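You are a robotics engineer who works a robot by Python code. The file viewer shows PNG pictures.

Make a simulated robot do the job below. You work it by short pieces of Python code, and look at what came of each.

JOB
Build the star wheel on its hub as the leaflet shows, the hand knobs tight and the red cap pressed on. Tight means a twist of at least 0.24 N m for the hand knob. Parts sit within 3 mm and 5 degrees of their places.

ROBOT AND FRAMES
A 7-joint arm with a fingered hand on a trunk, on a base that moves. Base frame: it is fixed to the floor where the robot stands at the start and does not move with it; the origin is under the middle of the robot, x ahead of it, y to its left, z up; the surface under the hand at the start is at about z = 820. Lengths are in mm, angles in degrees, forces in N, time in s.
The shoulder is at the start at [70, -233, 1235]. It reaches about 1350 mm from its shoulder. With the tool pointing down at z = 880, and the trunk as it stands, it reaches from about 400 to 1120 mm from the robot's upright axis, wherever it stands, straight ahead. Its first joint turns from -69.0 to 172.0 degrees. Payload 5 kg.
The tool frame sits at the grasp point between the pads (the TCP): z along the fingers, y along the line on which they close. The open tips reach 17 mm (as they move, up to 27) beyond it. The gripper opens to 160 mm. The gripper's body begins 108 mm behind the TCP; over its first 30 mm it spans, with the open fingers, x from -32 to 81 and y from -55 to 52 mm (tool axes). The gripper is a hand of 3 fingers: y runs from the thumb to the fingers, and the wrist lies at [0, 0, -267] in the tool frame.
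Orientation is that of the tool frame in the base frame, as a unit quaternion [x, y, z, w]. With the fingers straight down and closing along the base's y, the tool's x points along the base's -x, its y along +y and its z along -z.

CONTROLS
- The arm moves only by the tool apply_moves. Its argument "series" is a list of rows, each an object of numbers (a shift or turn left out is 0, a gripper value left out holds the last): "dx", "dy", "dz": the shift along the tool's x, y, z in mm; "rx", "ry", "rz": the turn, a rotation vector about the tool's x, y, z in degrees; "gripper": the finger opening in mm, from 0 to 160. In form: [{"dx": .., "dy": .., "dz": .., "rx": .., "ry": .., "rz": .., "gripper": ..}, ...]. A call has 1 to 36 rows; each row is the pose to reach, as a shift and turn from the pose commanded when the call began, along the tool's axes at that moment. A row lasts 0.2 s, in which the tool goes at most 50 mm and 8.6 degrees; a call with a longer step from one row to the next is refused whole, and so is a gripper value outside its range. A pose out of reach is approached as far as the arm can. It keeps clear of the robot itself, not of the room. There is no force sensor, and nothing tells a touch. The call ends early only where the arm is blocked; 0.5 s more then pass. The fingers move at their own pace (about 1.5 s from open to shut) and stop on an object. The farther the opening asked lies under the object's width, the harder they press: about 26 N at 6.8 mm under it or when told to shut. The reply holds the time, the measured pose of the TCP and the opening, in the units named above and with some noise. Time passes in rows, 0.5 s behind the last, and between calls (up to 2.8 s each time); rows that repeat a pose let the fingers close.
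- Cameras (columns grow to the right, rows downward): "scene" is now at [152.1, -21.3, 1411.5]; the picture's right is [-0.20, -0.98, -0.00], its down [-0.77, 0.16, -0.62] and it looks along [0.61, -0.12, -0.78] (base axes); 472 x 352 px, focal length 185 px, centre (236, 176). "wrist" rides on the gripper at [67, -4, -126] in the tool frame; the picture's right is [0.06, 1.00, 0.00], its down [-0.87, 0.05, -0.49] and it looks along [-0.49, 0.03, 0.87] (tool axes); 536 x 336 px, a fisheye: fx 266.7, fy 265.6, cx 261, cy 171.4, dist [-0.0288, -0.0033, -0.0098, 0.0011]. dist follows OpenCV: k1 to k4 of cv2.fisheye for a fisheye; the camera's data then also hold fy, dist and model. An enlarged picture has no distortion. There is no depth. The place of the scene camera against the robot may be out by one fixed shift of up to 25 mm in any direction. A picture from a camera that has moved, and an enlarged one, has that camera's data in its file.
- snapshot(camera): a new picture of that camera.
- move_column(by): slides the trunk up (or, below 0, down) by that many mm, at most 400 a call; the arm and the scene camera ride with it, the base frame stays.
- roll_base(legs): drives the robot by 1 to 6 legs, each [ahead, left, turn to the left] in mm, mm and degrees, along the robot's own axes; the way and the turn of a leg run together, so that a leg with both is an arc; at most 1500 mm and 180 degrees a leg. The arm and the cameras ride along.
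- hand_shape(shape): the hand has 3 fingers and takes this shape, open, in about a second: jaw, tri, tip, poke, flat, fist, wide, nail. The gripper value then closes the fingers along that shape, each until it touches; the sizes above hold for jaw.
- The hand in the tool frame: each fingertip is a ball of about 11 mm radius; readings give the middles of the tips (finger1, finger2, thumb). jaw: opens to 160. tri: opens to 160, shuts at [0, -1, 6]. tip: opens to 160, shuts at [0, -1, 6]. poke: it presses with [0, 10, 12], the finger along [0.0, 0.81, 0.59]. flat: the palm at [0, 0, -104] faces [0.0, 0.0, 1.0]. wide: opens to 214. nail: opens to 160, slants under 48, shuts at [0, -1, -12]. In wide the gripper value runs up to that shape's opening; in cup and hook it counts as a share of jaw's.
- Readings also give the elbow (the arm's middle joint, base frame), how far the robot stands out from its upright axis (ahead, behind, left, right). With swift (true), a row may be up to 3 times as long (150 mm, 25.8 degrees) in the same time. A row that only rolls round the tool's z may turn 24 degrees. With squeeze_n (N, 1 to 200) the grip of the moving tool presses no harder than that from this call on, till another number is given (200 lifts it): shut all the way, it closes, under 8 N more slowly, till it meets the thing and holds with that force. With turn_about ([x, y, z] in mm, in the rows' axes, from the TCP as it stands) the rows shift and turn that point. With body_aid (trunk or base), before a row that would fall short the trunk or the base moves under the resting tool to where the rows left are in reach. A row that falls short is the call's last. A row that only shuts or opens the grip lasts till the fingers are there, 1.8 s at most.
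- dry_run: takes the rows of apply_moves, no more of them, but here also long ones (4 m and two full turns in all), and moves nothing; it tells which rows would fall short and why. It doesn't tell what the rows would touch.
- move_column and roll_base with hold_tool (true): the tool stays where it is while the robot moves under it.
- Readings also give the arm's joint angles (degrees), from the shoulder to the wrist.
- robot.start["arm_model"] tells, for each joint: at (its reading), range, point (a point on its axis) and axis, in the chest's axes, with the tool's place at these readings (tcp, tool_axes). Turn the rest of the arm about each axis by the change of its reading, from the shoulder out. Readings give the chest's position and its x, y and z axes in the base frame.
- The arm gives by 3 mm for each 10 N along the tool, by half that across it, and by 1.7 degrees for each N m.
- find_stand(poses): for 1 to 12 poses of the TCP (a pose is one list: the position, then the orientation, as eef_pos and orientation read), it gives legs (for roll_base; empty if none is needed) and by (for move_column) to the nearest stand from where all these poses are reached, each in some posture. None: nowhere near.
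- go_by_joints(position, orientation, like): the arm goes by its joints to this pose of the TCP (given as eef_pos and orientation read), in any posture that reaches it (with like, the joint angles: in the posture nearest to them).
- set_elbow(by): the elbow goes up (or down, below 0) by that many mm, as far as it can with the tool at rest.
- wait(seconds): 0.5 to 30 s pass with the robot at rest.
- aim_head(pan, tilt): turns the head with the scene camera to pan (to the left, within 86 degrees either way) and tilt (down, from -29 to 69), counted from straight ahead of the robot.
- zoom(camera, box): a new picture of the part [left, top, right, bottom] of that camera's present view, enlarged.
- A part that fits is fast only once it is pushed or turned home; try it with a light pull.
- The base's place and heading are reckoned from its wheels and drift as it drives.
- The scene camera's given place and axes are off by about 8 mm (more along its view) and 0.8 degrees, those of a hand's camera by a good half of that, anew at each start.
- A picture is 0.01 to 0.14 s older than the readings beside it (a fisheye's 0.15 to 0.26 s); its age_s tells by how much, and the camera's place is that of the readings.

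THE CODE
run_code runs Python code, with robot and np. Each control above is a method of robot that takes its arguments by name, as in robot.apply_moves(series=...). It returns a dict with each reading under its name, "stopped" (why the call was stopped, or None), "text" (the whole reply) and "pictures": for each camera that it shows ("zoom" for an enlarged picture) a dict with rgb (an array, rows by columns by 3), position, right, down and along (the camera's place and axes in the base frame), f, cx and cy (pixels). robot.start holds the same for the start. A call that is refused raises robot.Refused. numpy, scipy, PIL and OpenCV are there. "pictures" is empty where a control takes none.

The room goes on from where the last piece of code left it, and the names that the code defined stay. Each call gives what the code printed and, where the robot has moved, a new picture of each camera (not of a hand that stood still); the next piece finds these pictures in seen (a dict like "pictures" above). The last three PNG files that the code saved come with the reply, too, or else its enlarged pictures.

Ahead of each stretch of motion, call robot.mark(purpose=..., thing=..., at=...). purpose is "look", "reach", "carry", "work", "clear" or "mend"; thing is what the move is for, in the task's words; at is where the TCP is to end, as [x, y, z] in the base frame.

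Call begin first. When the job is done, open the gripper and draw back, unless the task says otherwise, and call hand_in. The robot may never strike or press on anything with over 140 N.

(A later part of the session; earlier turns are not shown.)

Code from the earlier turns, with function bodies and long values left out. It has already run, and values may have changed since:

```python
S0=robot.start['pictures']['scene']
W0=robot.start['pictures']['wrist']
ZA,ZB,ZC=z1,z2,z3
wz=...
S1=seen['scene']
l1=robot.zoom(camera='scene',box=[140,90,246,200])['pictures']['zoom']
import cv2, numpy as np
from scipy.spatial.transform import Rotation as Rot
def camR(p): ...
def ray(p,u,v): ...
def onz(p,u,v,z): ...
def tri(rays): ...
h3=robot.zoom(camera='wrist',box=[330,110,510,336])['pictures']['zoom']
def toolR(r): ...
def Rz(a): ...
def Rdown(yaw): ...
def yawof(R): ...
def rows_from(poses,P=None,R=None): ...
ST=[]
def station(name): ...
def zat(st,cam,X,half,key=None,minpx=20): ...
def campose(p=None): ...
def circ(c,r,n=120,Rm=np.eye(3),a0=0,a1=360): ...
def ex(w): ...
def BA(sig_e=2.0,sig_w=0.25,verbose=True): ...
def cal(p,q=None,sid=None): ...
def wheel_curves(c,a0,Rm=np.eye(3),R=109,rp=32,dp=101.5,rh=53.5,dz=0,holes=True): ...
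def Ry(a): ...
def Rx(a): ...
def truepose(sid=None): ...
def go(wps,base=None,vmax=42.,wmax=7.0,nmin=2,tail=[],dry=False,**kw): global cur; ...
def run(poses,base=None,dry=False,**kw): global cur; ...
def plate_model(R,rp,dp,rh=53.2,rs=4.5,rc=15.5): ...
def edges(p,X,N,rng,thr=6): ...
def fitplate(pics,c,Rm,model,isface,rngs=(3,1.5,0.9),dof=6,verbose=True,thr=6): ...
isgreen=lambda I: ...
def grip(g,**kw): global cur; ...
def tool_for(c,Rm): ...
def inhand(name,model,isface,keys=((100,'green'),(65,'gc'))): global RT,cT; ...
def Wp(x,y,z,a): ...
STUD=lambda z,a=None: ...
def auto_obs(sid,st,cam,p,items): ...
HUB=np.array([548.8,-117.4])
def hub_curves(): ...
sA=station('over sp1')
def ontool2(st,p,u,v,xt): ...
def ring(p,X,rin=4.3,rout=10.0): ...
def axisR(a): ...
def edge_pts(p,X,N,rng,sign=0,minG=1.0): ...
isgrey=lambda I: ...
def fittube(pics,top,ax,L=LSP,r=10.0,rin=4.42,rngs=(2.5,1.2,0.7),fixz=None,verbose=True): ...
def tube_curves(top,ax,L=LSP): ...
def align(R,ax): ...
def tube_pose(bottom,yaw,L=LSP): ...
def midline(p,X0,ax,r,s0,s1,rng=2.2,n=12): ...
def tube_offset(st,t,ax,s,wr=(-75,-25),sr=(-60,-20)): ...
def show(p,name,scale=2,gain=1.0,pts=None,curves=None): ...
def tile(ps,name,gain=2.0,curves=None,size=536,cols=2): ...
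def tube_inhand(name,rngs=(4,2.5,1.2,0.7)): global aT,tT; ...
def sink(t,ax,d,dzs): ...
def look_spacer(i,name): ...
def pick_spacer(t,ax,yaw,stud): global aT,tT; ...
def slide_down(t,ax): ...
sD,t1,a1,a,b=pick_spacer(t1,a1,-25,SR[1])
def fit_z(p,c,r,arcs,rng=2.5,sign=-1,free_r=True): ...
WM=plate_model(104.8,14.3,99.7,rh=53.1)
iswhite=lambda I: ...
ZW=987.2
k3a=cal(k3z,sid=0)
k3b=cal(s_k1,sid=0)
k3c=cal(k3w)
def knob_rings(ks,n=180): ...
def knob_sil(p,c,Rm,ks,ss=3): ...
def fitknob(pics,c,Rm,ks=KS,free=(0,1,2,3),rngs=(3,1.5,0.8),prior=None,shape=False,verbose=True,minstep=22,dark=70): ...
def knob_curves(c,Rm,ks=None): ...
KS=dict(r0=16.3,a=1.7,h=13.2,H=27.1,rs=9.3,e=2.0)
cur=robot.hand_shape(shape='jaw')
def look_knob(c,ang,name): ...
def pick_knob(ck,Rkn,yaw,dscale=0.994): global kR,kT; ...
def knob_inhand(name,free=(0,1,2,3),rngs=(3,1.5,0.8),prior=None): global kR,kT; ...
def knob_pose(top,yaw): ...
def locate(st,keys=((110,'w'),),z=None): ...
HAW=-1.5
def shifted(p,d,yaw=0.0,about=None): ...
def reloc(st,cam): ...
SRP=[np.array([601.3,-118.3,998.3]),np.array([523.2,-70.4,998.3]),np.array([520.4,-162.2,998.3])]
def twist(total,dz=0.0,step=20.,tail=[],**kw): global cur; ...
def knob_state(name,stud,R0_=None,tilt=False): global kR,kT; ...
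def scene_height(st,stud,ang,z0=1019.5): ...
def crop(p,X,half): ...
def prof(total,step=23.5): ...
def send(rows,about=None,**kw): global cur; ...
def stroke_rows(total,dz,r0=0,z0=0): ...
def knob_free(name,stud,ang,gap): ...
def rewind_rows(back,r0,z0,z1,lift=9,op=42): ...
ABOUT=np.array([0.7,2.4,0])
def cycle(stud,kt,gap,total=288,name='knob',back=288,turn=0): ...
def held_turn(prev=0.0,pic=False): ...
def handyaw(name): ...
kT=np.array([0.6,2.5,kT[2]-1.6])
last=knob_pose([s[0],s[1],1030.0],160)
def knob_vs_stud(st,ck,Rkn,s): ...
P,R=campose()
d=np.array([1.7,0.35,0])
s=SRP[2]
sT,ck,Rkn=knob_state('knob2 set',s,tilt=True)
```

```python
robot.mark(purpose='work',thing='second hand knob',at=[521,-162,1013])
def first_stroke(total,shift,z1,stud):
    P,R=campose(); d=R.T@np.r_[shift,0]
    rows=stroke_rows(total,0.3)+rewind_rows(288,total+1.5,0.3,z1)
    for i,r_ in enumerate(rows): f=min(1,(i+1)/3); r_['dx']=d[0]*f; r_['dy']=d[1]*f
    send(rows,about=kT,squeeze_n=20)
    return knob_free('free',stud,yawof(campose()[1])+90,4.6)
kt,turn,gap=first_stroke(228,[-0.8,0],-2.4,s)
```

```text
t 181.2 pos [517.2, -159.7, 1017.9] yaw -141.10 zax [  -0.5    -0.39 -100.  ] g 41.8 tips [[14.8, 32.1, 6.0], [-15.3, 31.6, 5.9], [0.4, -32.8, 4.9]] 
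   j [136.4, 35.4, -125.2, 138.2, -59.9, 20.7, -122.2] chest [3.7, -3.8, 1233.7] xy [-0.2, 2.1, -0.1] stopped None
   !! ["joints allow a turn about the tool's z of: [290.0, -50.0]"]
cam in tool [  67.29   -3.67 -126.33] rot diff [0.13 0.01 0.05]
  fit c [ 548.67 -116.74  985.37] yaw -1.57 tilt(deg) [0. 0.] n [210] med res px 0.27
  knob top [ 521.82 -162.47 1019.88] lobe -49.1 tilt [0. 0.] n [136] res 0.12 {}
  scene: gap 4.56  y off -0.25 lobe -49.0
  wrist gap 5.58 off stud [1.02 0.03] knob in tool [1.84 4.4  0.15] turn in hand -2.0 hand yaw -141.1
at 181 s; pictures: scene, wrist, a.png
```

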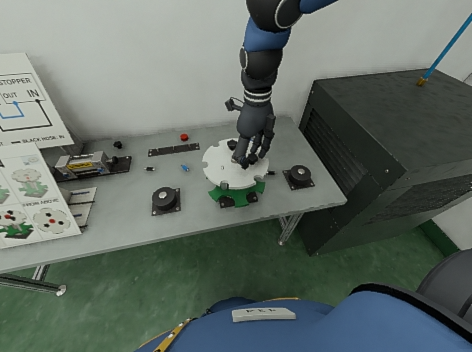

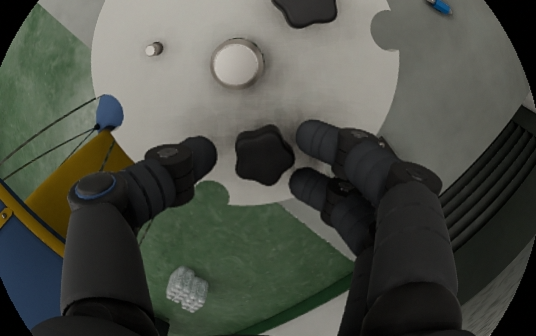

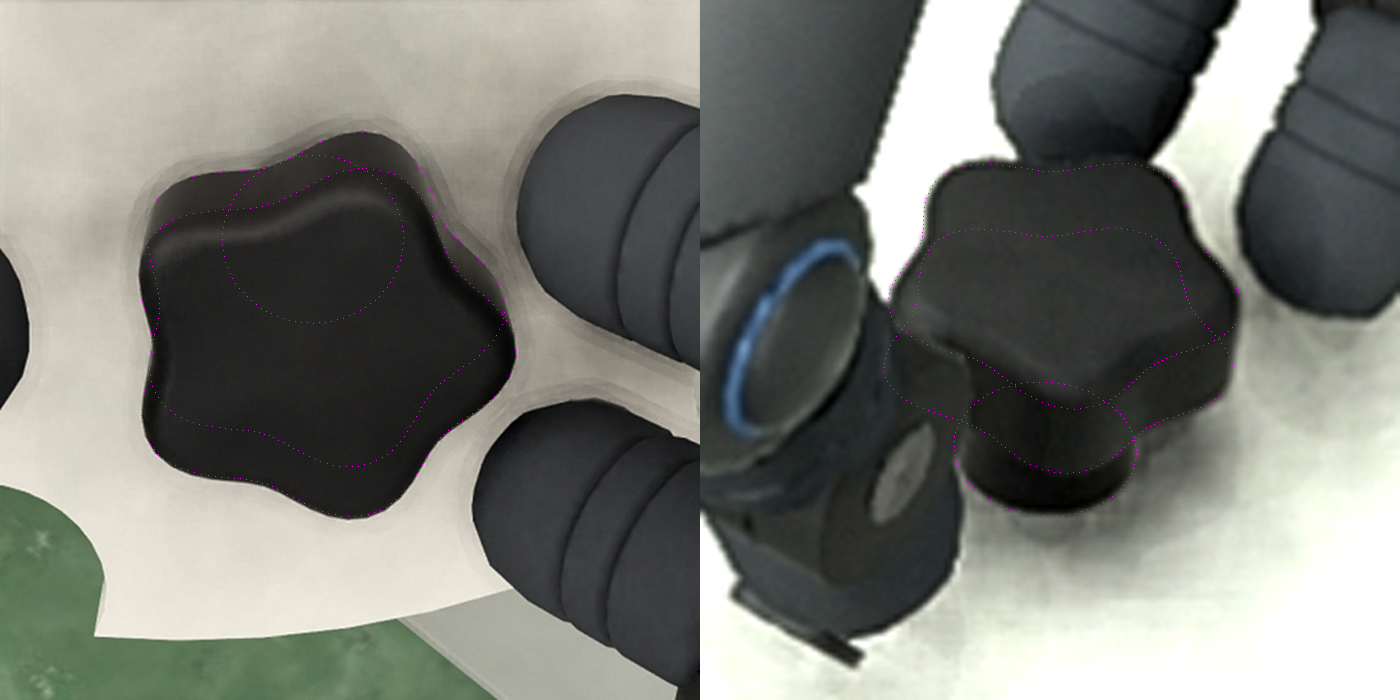

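```python
def rewind_rows(back,r0,z0,z1,lift=9,op=36):
    rows=[dict(rz=r0,dz=z0,gripper=op),dict(rz=r0-8,dz=z0-lift)]
    n=int(np.ceil((back-8-8)/23.8))
    rows+=[dict(rz=r0-8-(back-16)*(i+1)/n,dz=z0-lift) for i in range(n)]
    rows+=[dict(rz=r0-back,dz=z1-2),dict(rz=r0-back,dz=z1)]
    return rows
for i in range(4):
    g0=gap
    kt,turn,gap=cycle(s,kt,gap,name='knob2 c%d'%i,total=288,back=289.7)
    if abs(turn)>7 or gap<1.2 or cur['stopped'] or g0-gap<0.6: break
```

```text
t 189.8 pos [519.5, -161.9, 1015.7] yaw -139.65 zax [  -0.24   -0.51 -100.  ] g 35.1 tips [[15.1, 27.7, 6.9], [-14.3, 28.5, 5.6], [0.0, -29.2, 5.3]] 
   j [136.4, 35.4, -125.5, 138.2, -59.8, 20.5, -123.8] chest [3.6, -3.9, 1233.6] xy [-0.2, 2.1, -0.1] stopped None
   !! ["joints allow a turn about the tool's z of: [290.0, -40.0]"]
cam in tool [  66.94   -6.05 -126.66] rot diff [-0.01 -0.    0.08]
  fit c [ 548.65 -116.9   986.42] yaw -2.06 tilt(deg) [0. 0.] n [204] med res px 0.19
  knob top [ 521.54 -162.26 1018.78] lobe -47.2 tilt [0. 0.] n [130] res 0.12 {}
  scene: gap 3.65  y off -0.20 lobe -47.5
  wrist gap 4.48 off stud [0.74 0.24] knob in tool [ 1.43  2.76 -1.64] turn in hand -1.9 hand yaw -139.2
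t 198.0 pos [518.8, -161.3, 1015.8] yaw -138.27 zax [ -0.79  -0.73 -99.99] g 35.7 tips [[15.3, 28.2, 6.2], [-14.3, 28.5, 5.6], [0.0, -29.2, 5.3]] 
   j [136.5, 35.1, -125.8, 138.1, -59.5, 20.5, -125.4] chest [3.7, -3.8, 1233.4] xy [-0.2, 2.1, -0.1] stopped None
   !! ["joints allow a turn about the tool's z of: [290.0, -40.0]"]
cam in tool [  66.78   -5.   -126.03] rot diff [ 0.12  0.04 -0.15]
  fit c [ 547.97 -117.63  986.41] yaw -2.05 tilt(deg) [0. 0.] n [203] med res px 0.25
  knob top [ 521.73 -162.3  1017.84] lobe -45.2 tilt [0. 0.] n [129] res 0.11 {}
  scene: gap 2.67  y off -0.12 lobe -45.6
  wrist gap 3.54 off stud [0.93 0.2 ] knob in tool [ 0.72  2.92 -1.29] turn in hand -2.4 hand yaw -137.6
t 206.6 pos [519.4, -162.4, 1014.7] yaw -136.42 zax [  -0.59   -0.67 -100.  ] g 34.7 tips [[14.7, 27.5, 6.7], [-14.3, 28.5, 5.6], [0.0, -29.2, 5.3]] 
   j [136.3, 35.2, -125.8, 138.1, -59.5, 20.3, -127.1] chest [3.5, -3.8, 1234.0] xy [-0.2, 2.1, -0.1] stopped None
   !! ["joints allow a turn about the tool's z of: [300.0, -40.0]"]
cam in tool [  64.98   -7.13 -125.99] rot diff [ 0.05  0.04 -0.07]
  fit c [ 546.33 -118.14  986.91] yaw -1.96 tilt(deg) [0. 0.] n [206] med res px 0.25
  knob top [ 521.59 -162.3  1016.8 ] lobe -43.0 tilt [0. 0.] n [126] res 0.11 {}
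  scene: gap 1.70  y off -0.08 lobe -42.9
  wrist gap 2.50 off stud [0.79 0.2 ] knob in tool [ 1.17  3.03 -1.87] turn in hand -2.9 hand yaw -135.9
t 214.9 pos [518.4, -161.7, 1012.5] yaw -134.46 zax [ -0.84  -0.57 -99.99] g 36.0 tips [[14.7, 28.4, 6.1], [-14.3, 28.5, 5.6], [0.0, -29.2, 5.3]] 
   j [136.3, 35.1, -125.9, 138.1, -59.4, 20.4, -129.0] chest [3.8, -3.9, 1233.5] xy [-0.2, 2.1, -0.1] stopped None
   !! ["joints allow a turn about the tool's z of: [300.0, -40.0]"]
cam in tool [  67.24   -5.83 -126.67] rot diff [ 0.06 -0.08  0.07]
  fit c [ 547.15 -117.03  985.34] yaw -1.82 tilt(deg) [0. 0.] n [209] med res px 0.29
  knob top [ 521.7  -162.26 1015.91] lobe -40.9 tilt [0. 0.] n [124] res 0.14 {}
  scene: gap 0.77  y off 0.07 lobe -41.7
  wrist gap 1.61 off stud [0.9  0.24] knob in tool [ 0.88  3.06 -0.8 ] turn in hand -3.3 hand yaw -134.2
at 215 s; pictures: scene, wrist, a.png
```

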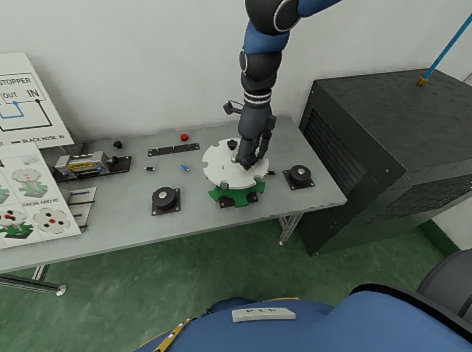

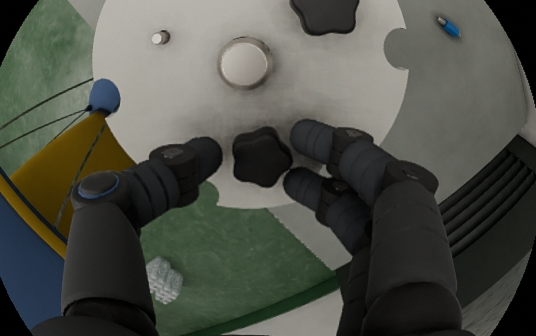

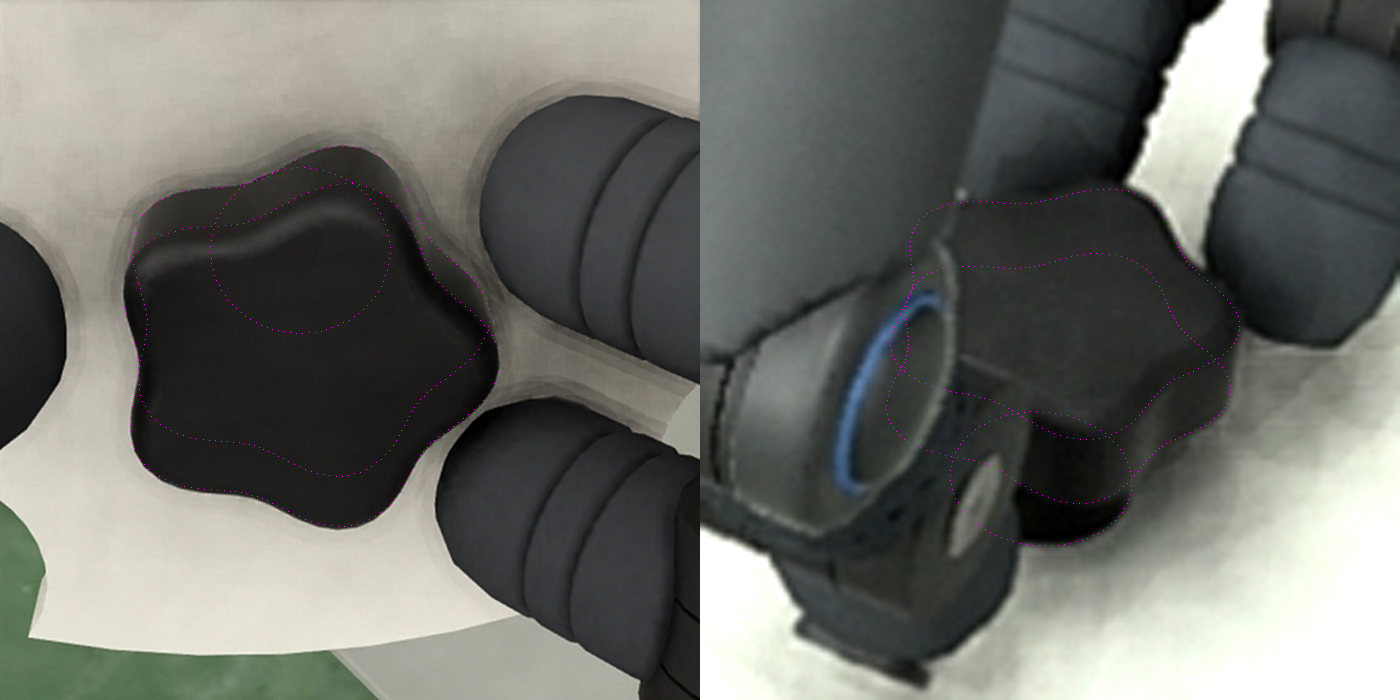

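```python
def finish(turn,first,limit):
    send([dict(rz=0,dz=0,gripper=0)]+stroke_rows(first,1.25*first/360),about=ABOUT,squeeze_n=20)
    t=held_turn(turn-6); done=first; print('done',done,'lag',turn-t)
    while done+20<=limit:
        send([dict(rz=10,dz=0),dict(rz=20,dz=0),dict(rz=20,dz=0)],about=ABOUT); done+=20
        t0=t; t=held_turn(t); print('done',done,'slip',t0-t)
        if t0-t>11: break
    return t,done
t_prev,done=finish(turn,190,295)
```

```text
t 218.2 pos [522.2, -164.4, 1012.2] yaw 35.75 zax [  -0.07   -0.44 -100.  ] g 24.4 tips [[15.0, 21.8, 5.6], [-14.7, 22.5, 6.2], [-0.1, -23.0, 3.7]] 
   j [133.9, 36.7, -122.9, 137.8, -62.7, 19.9, 59.9] chest [4.7, -6.1, 1233.3] xy [-0.2, 2.1, -0.1] stopped None
   !! ["joints allow a turn about the tool's z of: [110.0, -230.0]"]
  held: in tool [ 2.92  2.31 -4.22] turn in hand -9.7 score 14.7 hand yaw 35.84
done 190 lag 6.444208253805648
t 219.0 pos [522.1, -166.3, 1011.9] yaw 15.99 zax [  -0.28   -0.85 -100.  ] g 24.4 tips [[15.0, 21.8, 5.6], [-14.7, 22.5, 6.2], [-0.1, -23.0, 3.7]] 
   j [133.6, 36.8, -122.5, 137.8, -63.1, 20.0, 79.7] chest [4.7, -6.1, 1233.8] xy [-0.2, 2.1, -0.1] stopped None
   !! ["joints allow a turn about the tool's z of: [90.0, -250.0]"]
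  held: in tool [ 1.48  2.04 -2.03] turn in hand -10.5 score 16.4 hand yaw 15.96
done 210 slip 0.7989609025429445
t 219.8 pos [519.3, -164.5, 1012.5] yaw -3.90 zax [ -0.83  -0.97 -99.99] g 24.4 tips [[15.3, 20.8, 6.5], [-14.7, 22.5, 6.2], [-0.9, -23.0, 5.0]] 
   j [133.7, 36.9, -122.5, 137.8, -63.2, 20.3, 99.5] chest [3.9, -5.8, 1232.5] xy [-0.2, 2.1, -0.1] stopped None
   !! ["joints allow a turn about the tool's z of: [70.0, -270.0]"]
  held: in tool [ 0.85  2.08 -2.03] turn in hand -14.3 score 19.5 hand yaw -3.79
done 230 slip 3.769469244508258
t 220.6 pos [516.8, -164.3, 1012.6] yaw -24.12 zax [  -0.75   -0.66 -100.  ] g 23.7 tips [[14.7, 18.0, 4.5], [-14.8, 23.0, 6.0], [-0.6, -23.3, 3.7]] 
   j [133.3, 37.0, -122.2, 138.1, -63.2, 20.1, 120.0] chest [2.5, -4.9, 1234.9] xy [-0.3, 2.2, -0.1] stopped None
   !! ["joints allow a turn about the tool's z of: [50.0, -290.0]"]
  held: in tool [-2.11  2.28 -2.07] turn in hand -29.9 score 20.6 hand yaw -24.12
done 250 slip 15.583199509576232
at 221 s; pictures: scene, wrist, a.png
```

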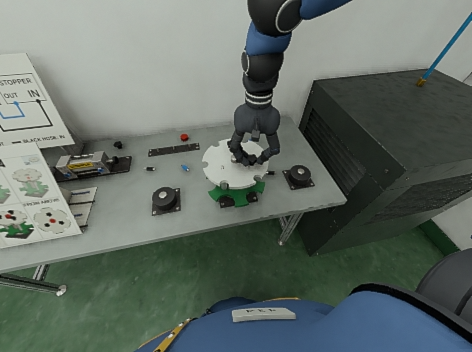

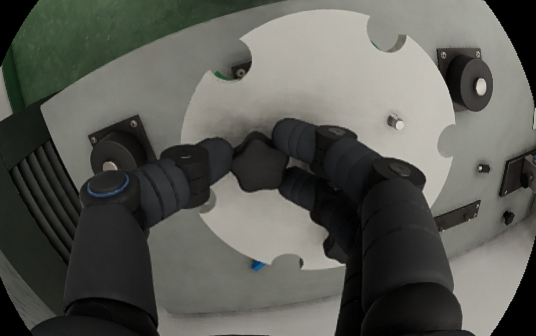

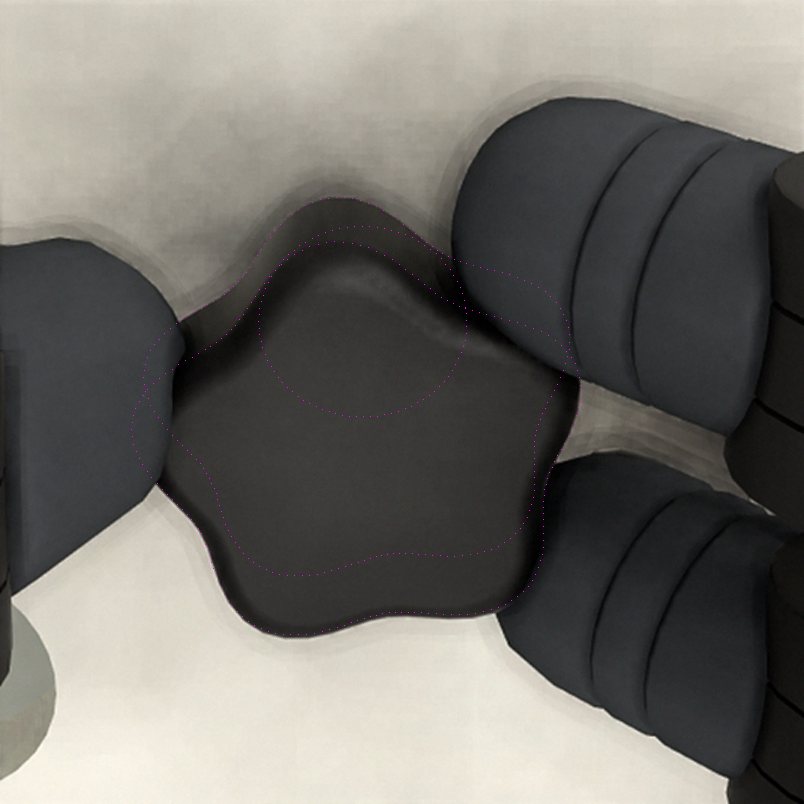

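```python
ya=handyaw('k2 loaded')
send([dict(rz=0,dz=0,gripper=40)],about=ABOUT)
yb=handyaw('k2 unloaded'); print('spring-back',ya-yb,'-> Nm',(ya-yb)/1.7)
kt,turn,gap=knob_free('knob2 tight',s,yawof(campose()[1])+90+30,0)
```

```text
cam in tool [  67.35   -4.11 -125.69] rot diff [ 0.1  -0.02 -0.  ]
  fit c [ 551.19 -120.55  986.29] yaw -6.09 tilt(deg) [0. 0.] n [201] med res px 0.16
  true hand: pos [ 517.62 -163.99 1013.22] yaw -19.54 j7 120.0
t 221.9 pos [519.9, -164.2, 1012.2] yaw -24.71 zax [  -0.48   -0.31 -100.  ] g 40.4 tips [[14.7, 31.3, 7.2], [-15.3, 30.5, 6.9], [0.1, -32.6, 4.9]] 
   j [133.3, 37.1, -122.2, 137.9, -63.2, 20.0, 120.5] chest [3.6, -5.0, 1235.5] xy [-0.1, 2.1, -0.1] stopped None
   !! ["joints allow a turn about the tool's z of: [50.0, -290.0]"]
cam in tool [  66.28   -2.85 -126.29] rot diff [ 0.24  0.06 -0.05]
  fit c [ 548.78 -117.63  986.71] yaw -1.83 tilt(deg) [0. 0.] n [202] med res px 0.17
  true hand: pos [ 521.   -163.75 1012.88] yaw -24.34 j7 120.5
spring-back 4.800672671402669 -> Nm 2.8239251008250994
cam in tool [  66.28   -2.85 -126.29] rot diff [ 0.24  0.06 -0.05]
  fit c [ 548.76 -117.62  986.71] yaw -1.82 tilt(deg) [0. 0.] n [202] med res px 0.17
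  knob top [ 520.44 -162.65 1015.1 ] lobe 101.1 tilt [0. 0.] n [140] res 0.09 {}
  scene: gap 0.36  y off -0.19 lobe 101.2
  wrist gap 0.80 off stud [-0.36 -0.15] knob in tool [ 0.98  0.75 -2.23] turn in hand -35.5 hand yaw -24.3
at 222 s; pictures: scene, wrist, a.png
```

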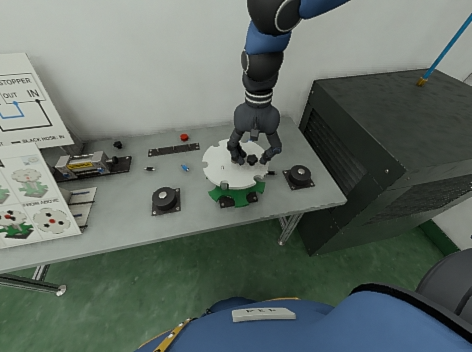

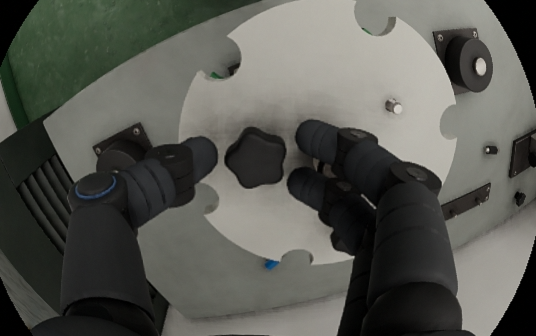

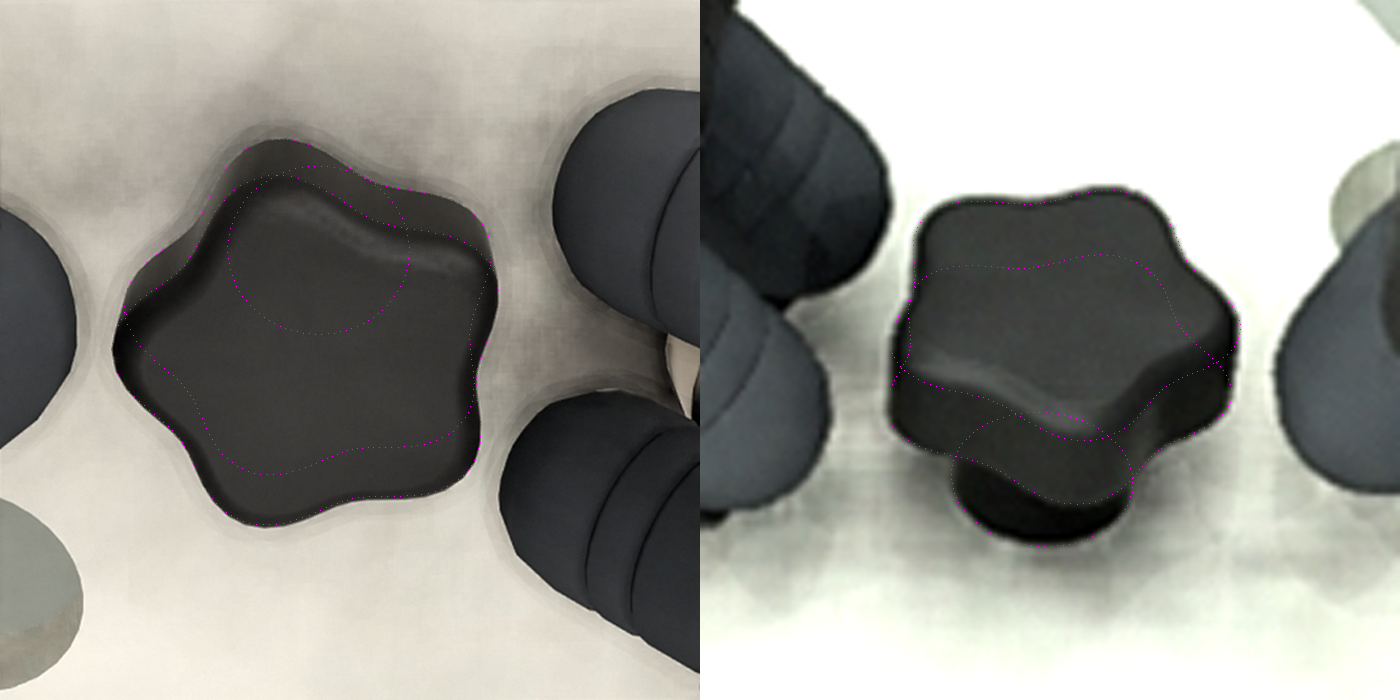

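```python
def knob_angle(name,stud,guess):
    st=station(name); c=np.r_[stud[:2],ZW+KS['H']+0.3]
    zat(st,'scene',[*HUB,ZW],100,'plate'); zat(st,'scene',c-[0,0,15],40,'k',minpx=29)
    return scene_height(st,stud,guess,c[2])
dxy=dict(dx=0.2,dy=-1.2)
send([dict(rz=-6,dz=-0.5,**dxy),dict(rz=-24,dz=-1,**dxy),dict(rz=-38,dz=-1,**dxy),dict(rz=-40,dz=-1,**dxy),dict(rz=-40,dz=-1,gripper=0,**dxy)],about=ABOUT,squeeze_n=200)
y0=yawof(toolR(cur)); j0=cur['joint angles'][6]; t=held_turn(4); tot=0
for i in range(3):
    send([dict(rz=6,dz=0),dict(rz=11,dz=0),dict(rz=12,dz=0)],about=ABOUT); tot+=12
    t0=t; t=held_turn(t); print('tot',tot,'wrist lag %.2f'%(yawof(toolR(cur))-(y0-tot)),'j7 lag %.2f'%(j0+tot-cur['joint angles'][6]),'slip',t0-t)
    if i>0 and t0-t>9: break
```

```text
t 224.3 pos [522.9, -164.2, 1013.1] yaw 15.17 zax [  -0.82    0.09 -100.  ] g 25.2 tips [[15.5, 21.4, 5.7], [-15.2, 21.4, 6.1], [-0.6, -23.7, 4.1]] 
   j [133.8, 37.2, -122.8, 137.7, -62.7, 20.3, 80.1] chest [3.7, -5.1, 1235.2] xy [-0.2, 2.1, -0.1] stopped None
   !! ["joints allow a turn about the tool's z of: [90.0, -250.0]"]
  held: in tool [ 1.14  1.8  -0.73] turn in hand 4.5 score 15.6 hand yaw 15.20
t 225.3 pos [520.7, -165.8, 1014.4] yaw 4.24 zax [  -0.39   -0.41 -100.  ] g 25.1 tips [[14.7, 20.2, 4.9], [-14.9, 22.6, 6.3], [-0.6, -23.7, 4.1]] 
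   j [133.9, 37.0, -122.7, 137.9, -62.8, 20.2, 91.4] chest [3.3, -5.0, 1235.3] xy [-0.2, 2.1, -0.1] stopped None
   !! ["joints allow a turn about the tool's z of: [80.0, -260.0]"]
  held: in tool [ 0.38  1.97 -0.91] turn in hand -6.0 score 17.4 hand yaw 4.17
tot 12 wrist lag 1.07 j7 lag 0.70 slip 10.595031128250369
t 226.2 pos [519.7, -166.0, 1014.3] yaw -7.57 zax [  -0.2     0.01 -100.  ] g 24.9 tips [[14.7, 20.2, 4.9], [-14.9, 22.6, 6.3], [-0.6, -23.7, 4.1]] 
   j [133.4, 37.5, -122.0, 138.1, -63.3, 19.9, 103.3] chest [3.6, -5.5, 1233.3] xy [-0.2, 2.1, -0.1] stopped None
   !! ["joints allow a turn about the tool's z of: [60.0, -270.0]"]
  held: in tool [-0.25  2.01 -0.8 ] turn in hand -11.5 score 19.4 hand yaw -7.50
tot 24 wrist lag 1.26 j7 lag 0.80 slip 5.460511181159767
t 227.0 pos [518.2, -164.7, 1014.7] yaw -19.58 zax [  -0.3    -0.56 -100.  ] g 23.9 tips [[14.8, 17.3, 5.3], [-14.7, 23.4, 5.6], [-0.6, -23.7, 4.1]] 
   j [133.5, 37.2, -122.2, 138.3, -63.2, 19.9, 115.6] chest [3.3, -4.4, 1235.1] xy [-0.2, 2.1, -0.1] stopped None
   !! ["joints allow a turn about the tool's z of: [50.0, -290.0]"]
  held: in tool [-1.77  1.86 -0.77] turn in hand -18.6 score 21.4 hand yaw -19.65
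tot 36 wrist lag 1.24 j7 lag 0.50 slip 7.042857539852015
at 227 s; pictures: scene, wrist, a.png
```

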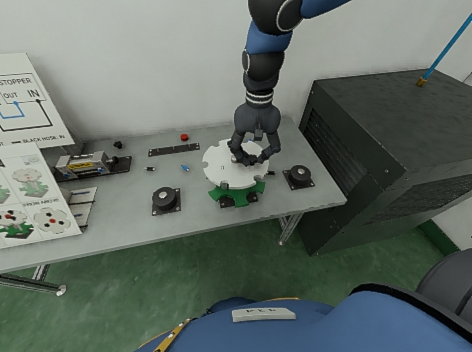

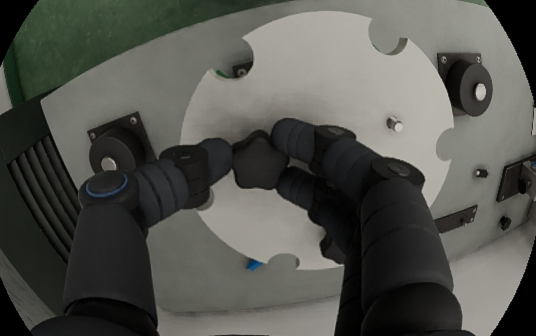

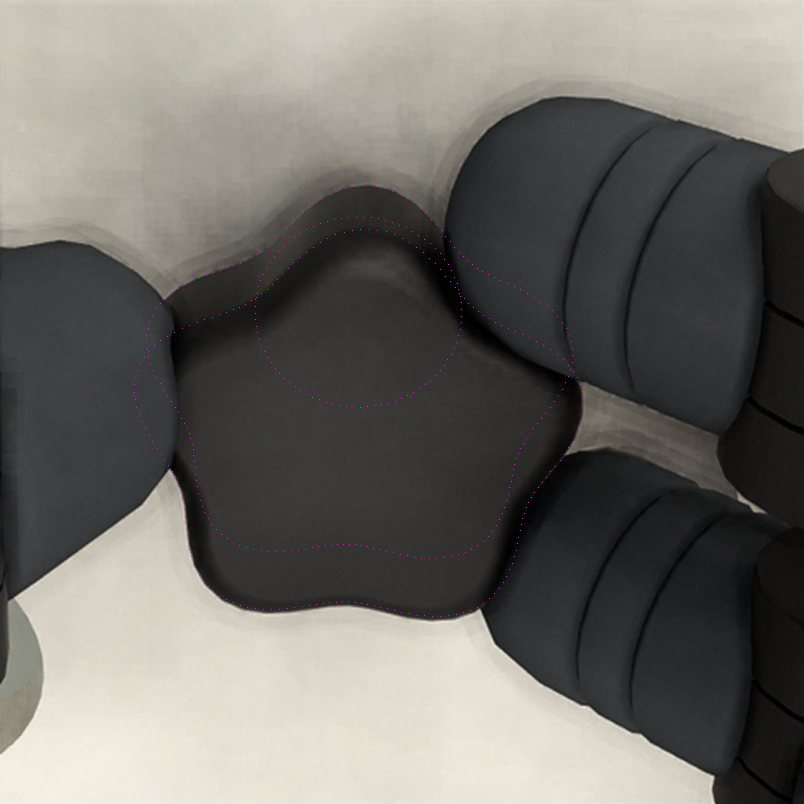

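```python
ya=handyaw('k2 loaded'); y1=yawof(toolR(cur))
robot.mark(purpose='clear',thing='second hand knob',at=[522,-165,1050])
send([dict(rz=0,dz=0,gripper=40)],about=ABOUT)
yb=handyaw('k2 unloaded'); print('spring-back cam',ya-yb,'reading',y1-yawof(toolR(cur)))
kt,turn,gap=knob_free('knob2 tight',s,89,0)
c3,R3,_=fitknob([k3a,k3b],[905,350,849.9],Rz(-36),KS,rngs=(6,3,1.5,1)); 
c3,R3,_=fitknob([k3a,k3b,k3c],c3,R3,KS,rngs=(3,1.5,1))
tile([k3a,k3b,k3c],'b.png',gain=1.6,curves=[knob_curves(c3,R3)]*3,cols=3)
l3a=np.degrees(np.arctan2(R3[1,0],R3[0,0]))
def quat(Rm): return [float(v) for v in Rot.from_matrix(Rm).as_quat()]
for k in range(0,4):
    y=l3a-90+72*k
    print(y,robot.dry_run(series=rows_from([((c3[0],c3[1],1000),Rdown(y),None),((c3[0],c3[1],849),Rdown(y),None)],*campose()))['text'].split('\n')[0])
```

```text
cam in tool [  68.1    -3.63 -125.22] rot diff [ 0.08 -0.13  0.06]
  fit c [ 549.69 -118.76  987.44] yaw -2.95 tilt(deg) [0. 0.] n [199] med res px 0.18
  true hand: pos [ 517.76 -163.76 1013.82] yaw -18.19 j7 115.6
t 228.2 pos [519.6, -165.5, 1014.2] yaw -20.62 zax [  -0.3    -0.55 -100.  ] g 41.1 tips [[15.9, 32.2, 6.1], [-15.1, 31.3, 7.1], [-0.6, -31.4, 4.8]] 
   j [133.5, 37.3, -122.2, 138.1, -63.3, 19.9, 116.3] chest [4.5, -5.0, 1235.3] xy [-0.1, 2.1, -0.1] stopped None
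   !! ["joints allow a turn about the tool's z of: [50.0, -290.0]"]
cam in tool [  66.31   -4.33 -125.82] rot diff [ 0.07 -0.06  0.03]
  fit c [ 548.38 -118.39  987.56] yaw -1.92 tilt(deg) [0. 0.] n [200] med res px 0.16
  true hand: pos [ 520.98 -165.5  1013.73] yaw -20.22 j7 116.3
spring-back cam 2.0339114020811344 reading 1.0356584234412338
cam in tool [  66.31   -4.33 -125.82] rot diff [ 0.07 -0.06  0.03]
  fit c [ 548.39 -118.4   987.57] yaw -1.92 tilt(deg) [0. 0.] n [200] med res px 0.17
  knob top [ 520.29 -162.67 1014.96] lobe 91.2 tilt [0. 0.] n [137] res 0.10 {}
  scene: gap 0.37  y off -0.22 lobe 91.3
  wrist gap 0.66 off stud [-0.51 -0.17] knob in tool [ 1.61  2.4  -1.25] turn in hand -21.5 hand yaw -20.2
  knob top [904.97 350.2  849.36] lobe -31.7 tilt [0. 0.] n [112, 136] res 0.16 {}
  knob top [904.99 350.22 849.33] lobe -31.7 tilt [0. 0.] n [112, 137, 2] res 0.17 {}
-121.66156454700968 would fall short: row 1, 2 (row 1: joint 2, 5, 7 at its end (1 is at the shoulder); short by 43.0 mm and 7.0 degrees; no clear posture reaches the last pose from here; it does with the base 0.0 mm ahead and 100.0 to the left and the trunk moved by 150.0; it does with the tool turned by [15.0, 3.0, 0.0] degrees about the base axes; with body_aid the robot looks for a place from which the rows are in reach)
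-49.661564547009675 would fall short: row 1, 2 (row 1: joint 2 at its end (1 is at the shoulder); short by 42.0 mm and 2.0 degrees; no clear posture reaches the last pose from here; it does with the base 100.0 mm ahead and 0.0 to the left; it does with the tool turned by [15.0, -1.0, 0.0] degrees about the base axes; with body_aid the robot looks for a place from which the rows are in reach)
22.338435452990325 would fall short: row 1, 2 (row 1: joint 2 at its end (1 is at the shoulder); short by 40.0 mm and 3.0 degrees; no clear posture reaches the last pose from here; it does with the base 100.0 mm ahead and 0.0 to the left; it does with the tool turned by [14.0, -6.0, 0.0] degrees about the base axes; with body_aid the robot looks for a place from which the rows are in reach)
94.33843545299032 would fall short: row 1, 2 (row 1: joint 2 at its end (1 is at the shoulder); short by 41.0 mm and 7.0 degrees; no clear posture reaches the last pose from here; it does with the base 100.0 mm ahead and 0.0 to the left; it does with the tool turned by [1.0, -15.0, 0.0] degrees about the base axes; with body_aid the robot looks for a place from which the rows are in reach)
at 228 s; pictures: scene, wrist, a.png, b.png
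```

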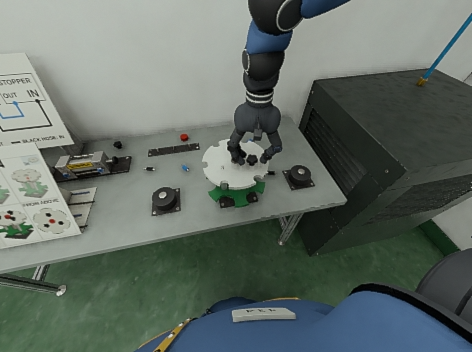

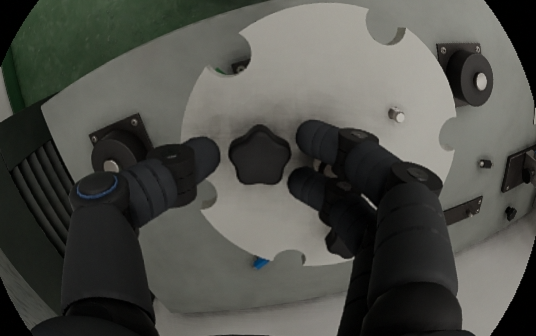

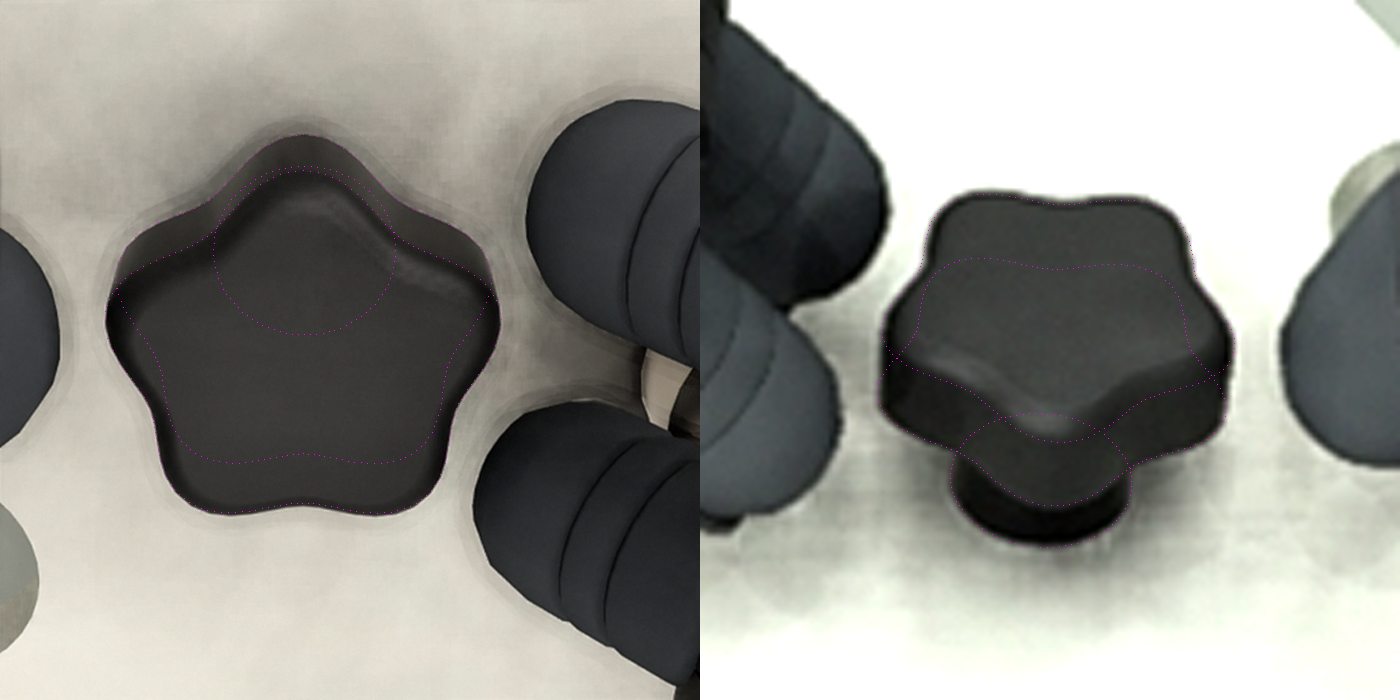

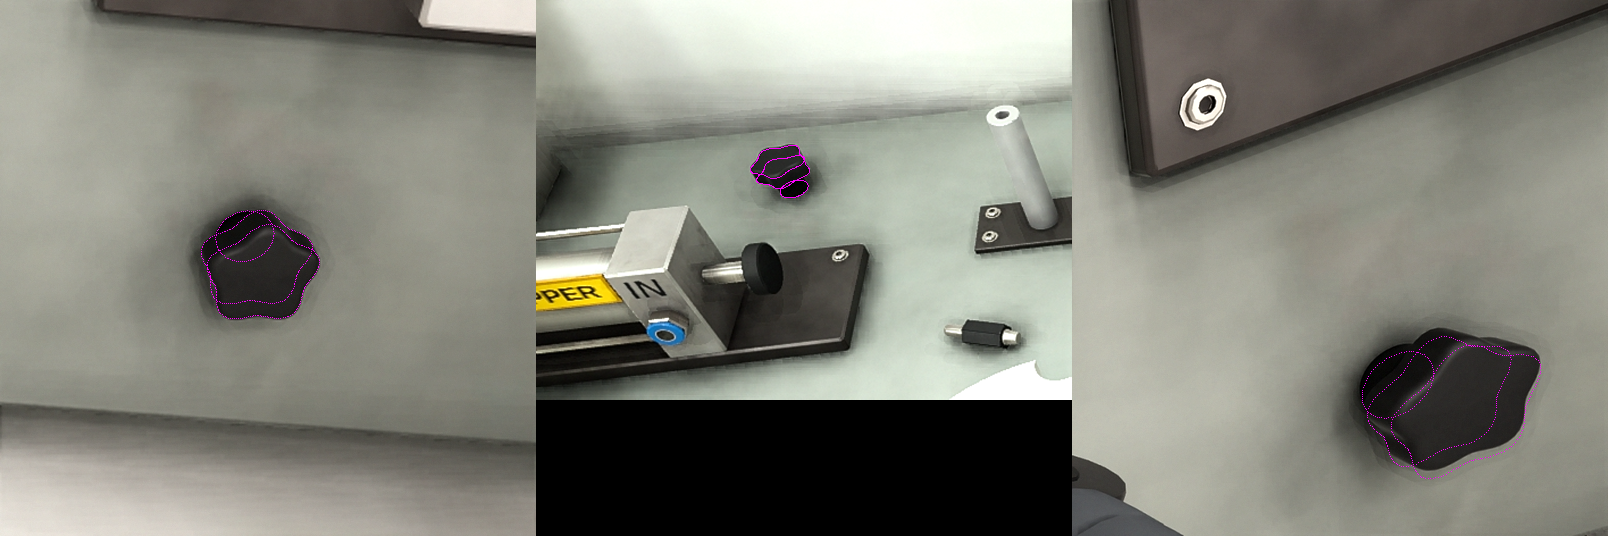

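```python
S0c=cal(S0,sid=0); W0c=cal(W0,sid=0); S1c=cal(S1)
print('board top right',tri([ray(S0c,41,48),ray(S1c,266.5,63),ray(W0c,520,262)]),tri([ray(S0c,41,48),ray(S1c,266.5,63)]))
print('board bottom right',tri([ray(S0c,77,139),ray(S1c,250,131.5),ray(W0c,499,180)]),tri([ray(S0c,77,139),ray(S1c,250,131.5)]))
print('leaflet top right',tri([ray(cal(ZA,sid=0),137,14),ray(cal(l1),748/2,207/2)]),'bottom right',tri([ray(cal(ZA,sid=0),274,295),ray(cal(l1),610/2,666/2)]))
print('stopper top',onz(k3b,133,181,890),onz(k3b,80,186,890),'plate corner',onz(k3b,290,216,830))
capw=cal(sA['Z']['cap']); cap2=cal(wz[2],sid=0)
CAP,e=tri([ray(capw,285,385),ray(cap2,391/2,647/2),ray(cal(sD['Z'][('scene','sp')]),0,0)][:2]); print('cap',CAP,e)
poses=[[905,350,849,*quat(Rdown(22.3))],[905,350,1000,*quat(Rdown(22.3))],[523,-70,1013,*quat(Rdown(0))],[523,-70,1060,*quat(Rdown(150))],[549,-117,1010,*quat(Rdown(0))],[880,50,840,*quat(Rdown(0))]]
fs=robot.find_stand(poses=poses); print(fs['text'])
for dy in (120,160,200):
    for pz in ((905,350-dy,849,22.3),(905,350-dy,1000,22.3),(523,-70-dy,1013,0)):
        print(dy,pz,robot.dry_run(series=rows_from([(pz[:3],Rdown(pz[3]),None)],*campose()))['text'].split('\n')[0][:120])
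```

```text
board top right (array([ 672.8 ,  313.05, 1299.17]), [np.float64(30.542267590374102), np.float64(19.480171015207578), np.float64(42.55816066641291)]) (array([1028.94,  505.27, 1182.45]), [np.float64(1.6711518696394771), np.float64(1.6711518696392689)])
board bottom right (array([ 640.81,  356.98, 1136.06]), [np.float64(64.39565145770635), np.float64(58.066860132636236), np.float64(122.40341526496039)]) (array([ 659.03,  355.88, 1057.29]), [np.float64(2.1937229235384765), np.float64(2.1937229235382616)])
leaflet top right (array([ 616.63,  386.48, 1107.29]), [np.float64(1.4615157127797633), np.float64(1.4615157127796277)]) bottom right (array([496.32, 411.44, 824.94]), [np.float64(0.4034470646060733), np.float64(0.40344706460596297)])
stopper top [815.84 370.88 890.  ] [817.53 406.09 890.  ] plate corner [827.13 289.95 830.  ]
cap [897.83  52.26 835.55] [np.float64(0.04737874685865273), np.float64(0.04737874685832747)]
legs: [[75.0, 225.0, 0.0]]
by: -100.0
120 (905, 230, 849, 22.3) every row is in reach
120 (905, 230, 1000, 22.3) every row is in reach
120 (523, -190, 1013, 0) every row is in reach
160 (905, 190, 849, 22.3) every row is in reach
160 (905, 190, 1000, 22.3) every row is in reach
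160 (523, -230, 1013, 0) every row is in reach
200 (905, 150, 849, 22.3) every row is in reach
200 (905, 150, 1000, 22.3) every row is in reach
200 (523, -270, 1013, 0) every row is in reach
at 228 s; pictures: scene, wrist
```

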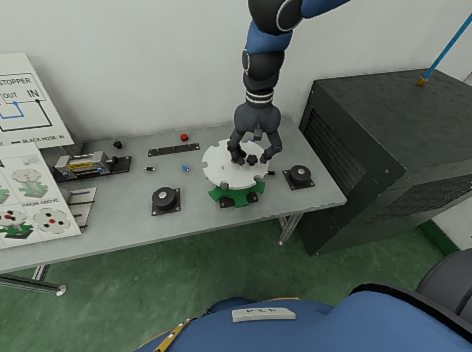

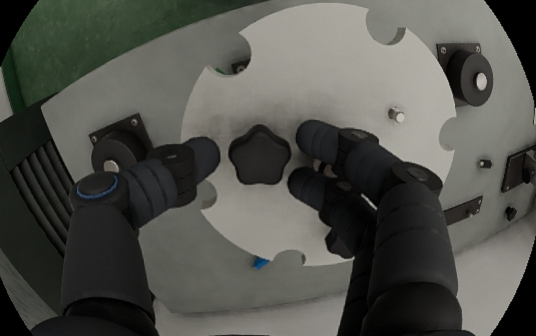

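```python
h3c=cal(h3,sid=0); l1c=cal(l1); k=536/900
pts=[]
for (a_,b_) in [((611,196),(499,46)),((491,190),(634,92)),((579,222),(562,13)),((531,219),(618,31))]:
    X,e=tri([ray(h3c,a_[0]*k,a_[1]*k),ray(l1c,b_[0]/2,b_[1]/2)]); print(X,np.array(e)); pts.append(X)
X,e=tri([ray(h3c,741*k,334*k),ray(S1c,198.5,64)]); print('frame corner',X,e)
pts=np.array(pts); cen=pts.mean(0); n=np.linalg.svd(pts-cen)[2][2]; print(cen,n)
def onplane(p,u,v,cen,n):
    o,d=ray(p,u,v); return o+d*((cen-o)@n)/(d@n)
for nn in (n,np.array([1,-0.028,-0.26]),np.array([1,-0.028,0.])):
    print('air plan right edge',onplane(S0c,41,48,cen,nn),onplane(S0c,77,139,cen,nn),onplane(l1c,835/2,272/2,cen,nn))
print('leaflet top right',tri([ray(cal(ZA,sid=0),137,14),ray(cal(l1),748/2,207/2),ray(W0c,429,97)]))
print('leaflet top right',tri([ray(cal(ZA,sid=0),137,14),ray(W0c,429,97)]),'bottom right',tri([ray(cal(ZA,sid=0),274,295),ray(W0c,372,7)]))
sp3st=[s_ for s_ in ST if s_['name']=='over sp3'][0]
show(cal(sp3st['wrist']),'a.png',scale=2.5,gain=1.5)
show(ZA,'b.png',scale=2)
```

```text
[ 865.05  827.27 1009.57] [4.65 4.65]
[875.85 684.7  997.46] [0.23 0.23]
[ 888.99  769.86 1039.43] [1.48 1.48]
[ 890.43  710.18 1036.85] [0.57 0.57]
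frame corner [ 939.71  859.04 1150.78] [np.float64(3.6791504593790956), np.float64(3.67915045937901)]
[ 880.08  748.   1020.83] [-0.89 -0.1   0.45]
air plan right edge [ 994.01  484.83 1190.01] [853.76 500.59 915.93] [855.94 470.95 913.91]
air plan right edge [ 920.55  441.05 1209.53] [846.99 495.59 920.75] [846.19 465.27 920.92]
air plan right edge [ 870.65  411.31 1222.79] [873.56 515.21 901.83] [872.6  480.67 901.93]
leaflet top right (array([ 642.06,  404.51, 1089.66]), [np.float64(4.0457818524105695), np.float64(1.1264309731841935), np.float64(3.6888875436609885)])
leaflet top right (array([ 641.85,  403.53, 1091.11]), [np.float64(3.7899286662284837), np.float64(3.789928666228245)]) bottom right (array([497.1 , 410.95, 824.53]), [np.float64(0.8260868998721932), np.float64(0.8260868998720944)])
at 228 s; pictures: a.png, b.png
```

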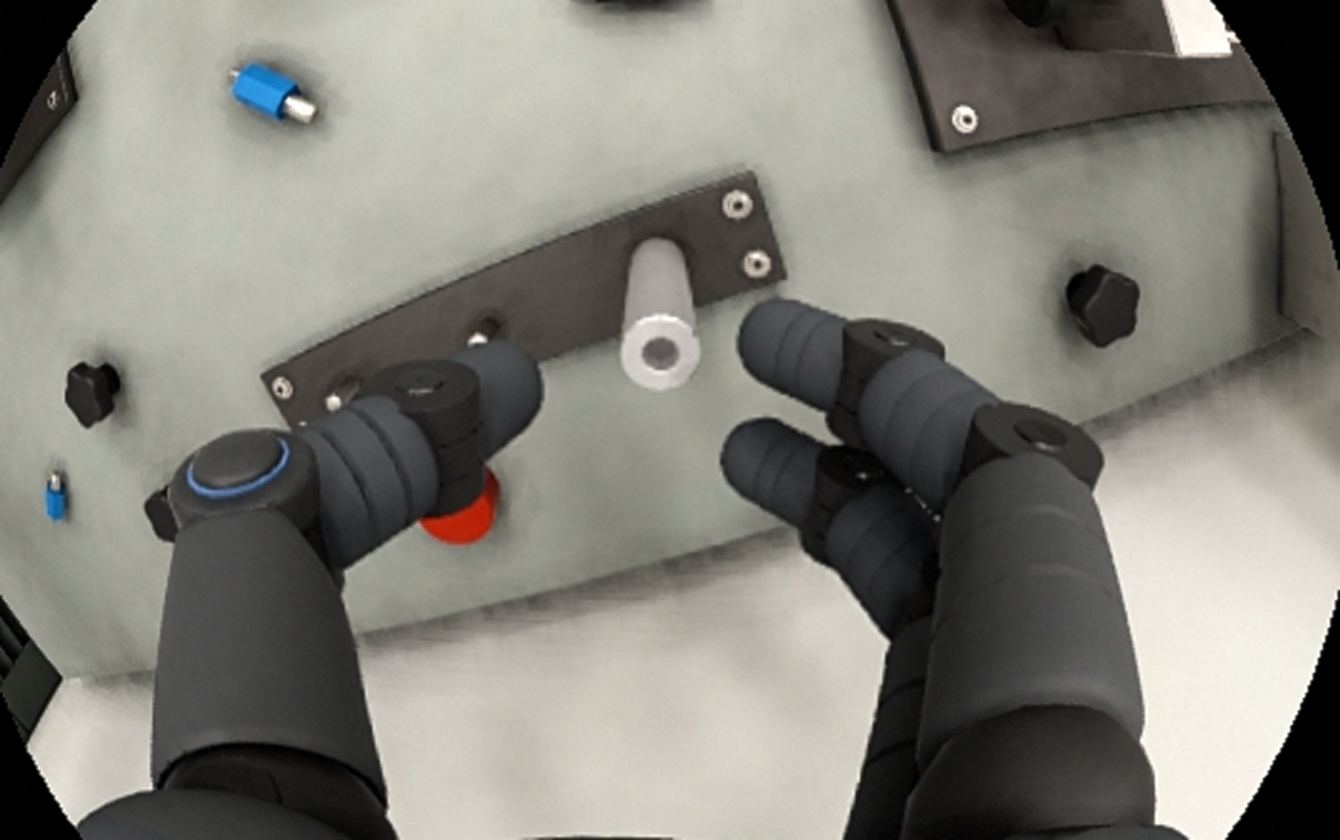

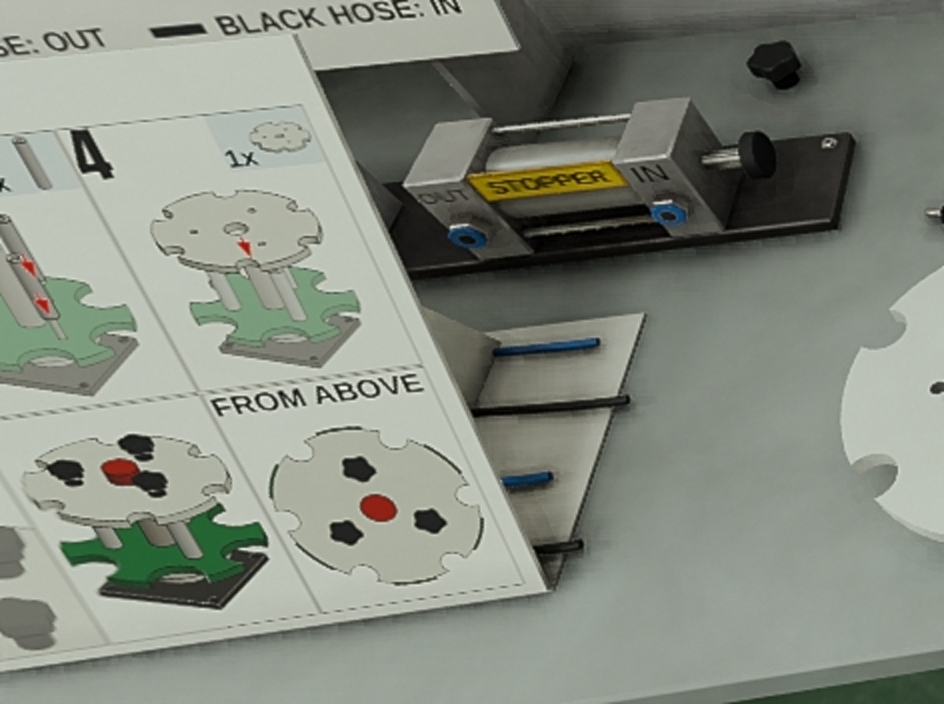

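```python
s=robot.snapshot(camera='scene')['pictures']['scene']; w=robot.snapshot(camera='wrist')['pictures']['wrist']
show(s,'a.png',scale=2.5); show(w,'b.png',scale=2)
```

```text
at 228 s; pictures: a.png, b.png
```

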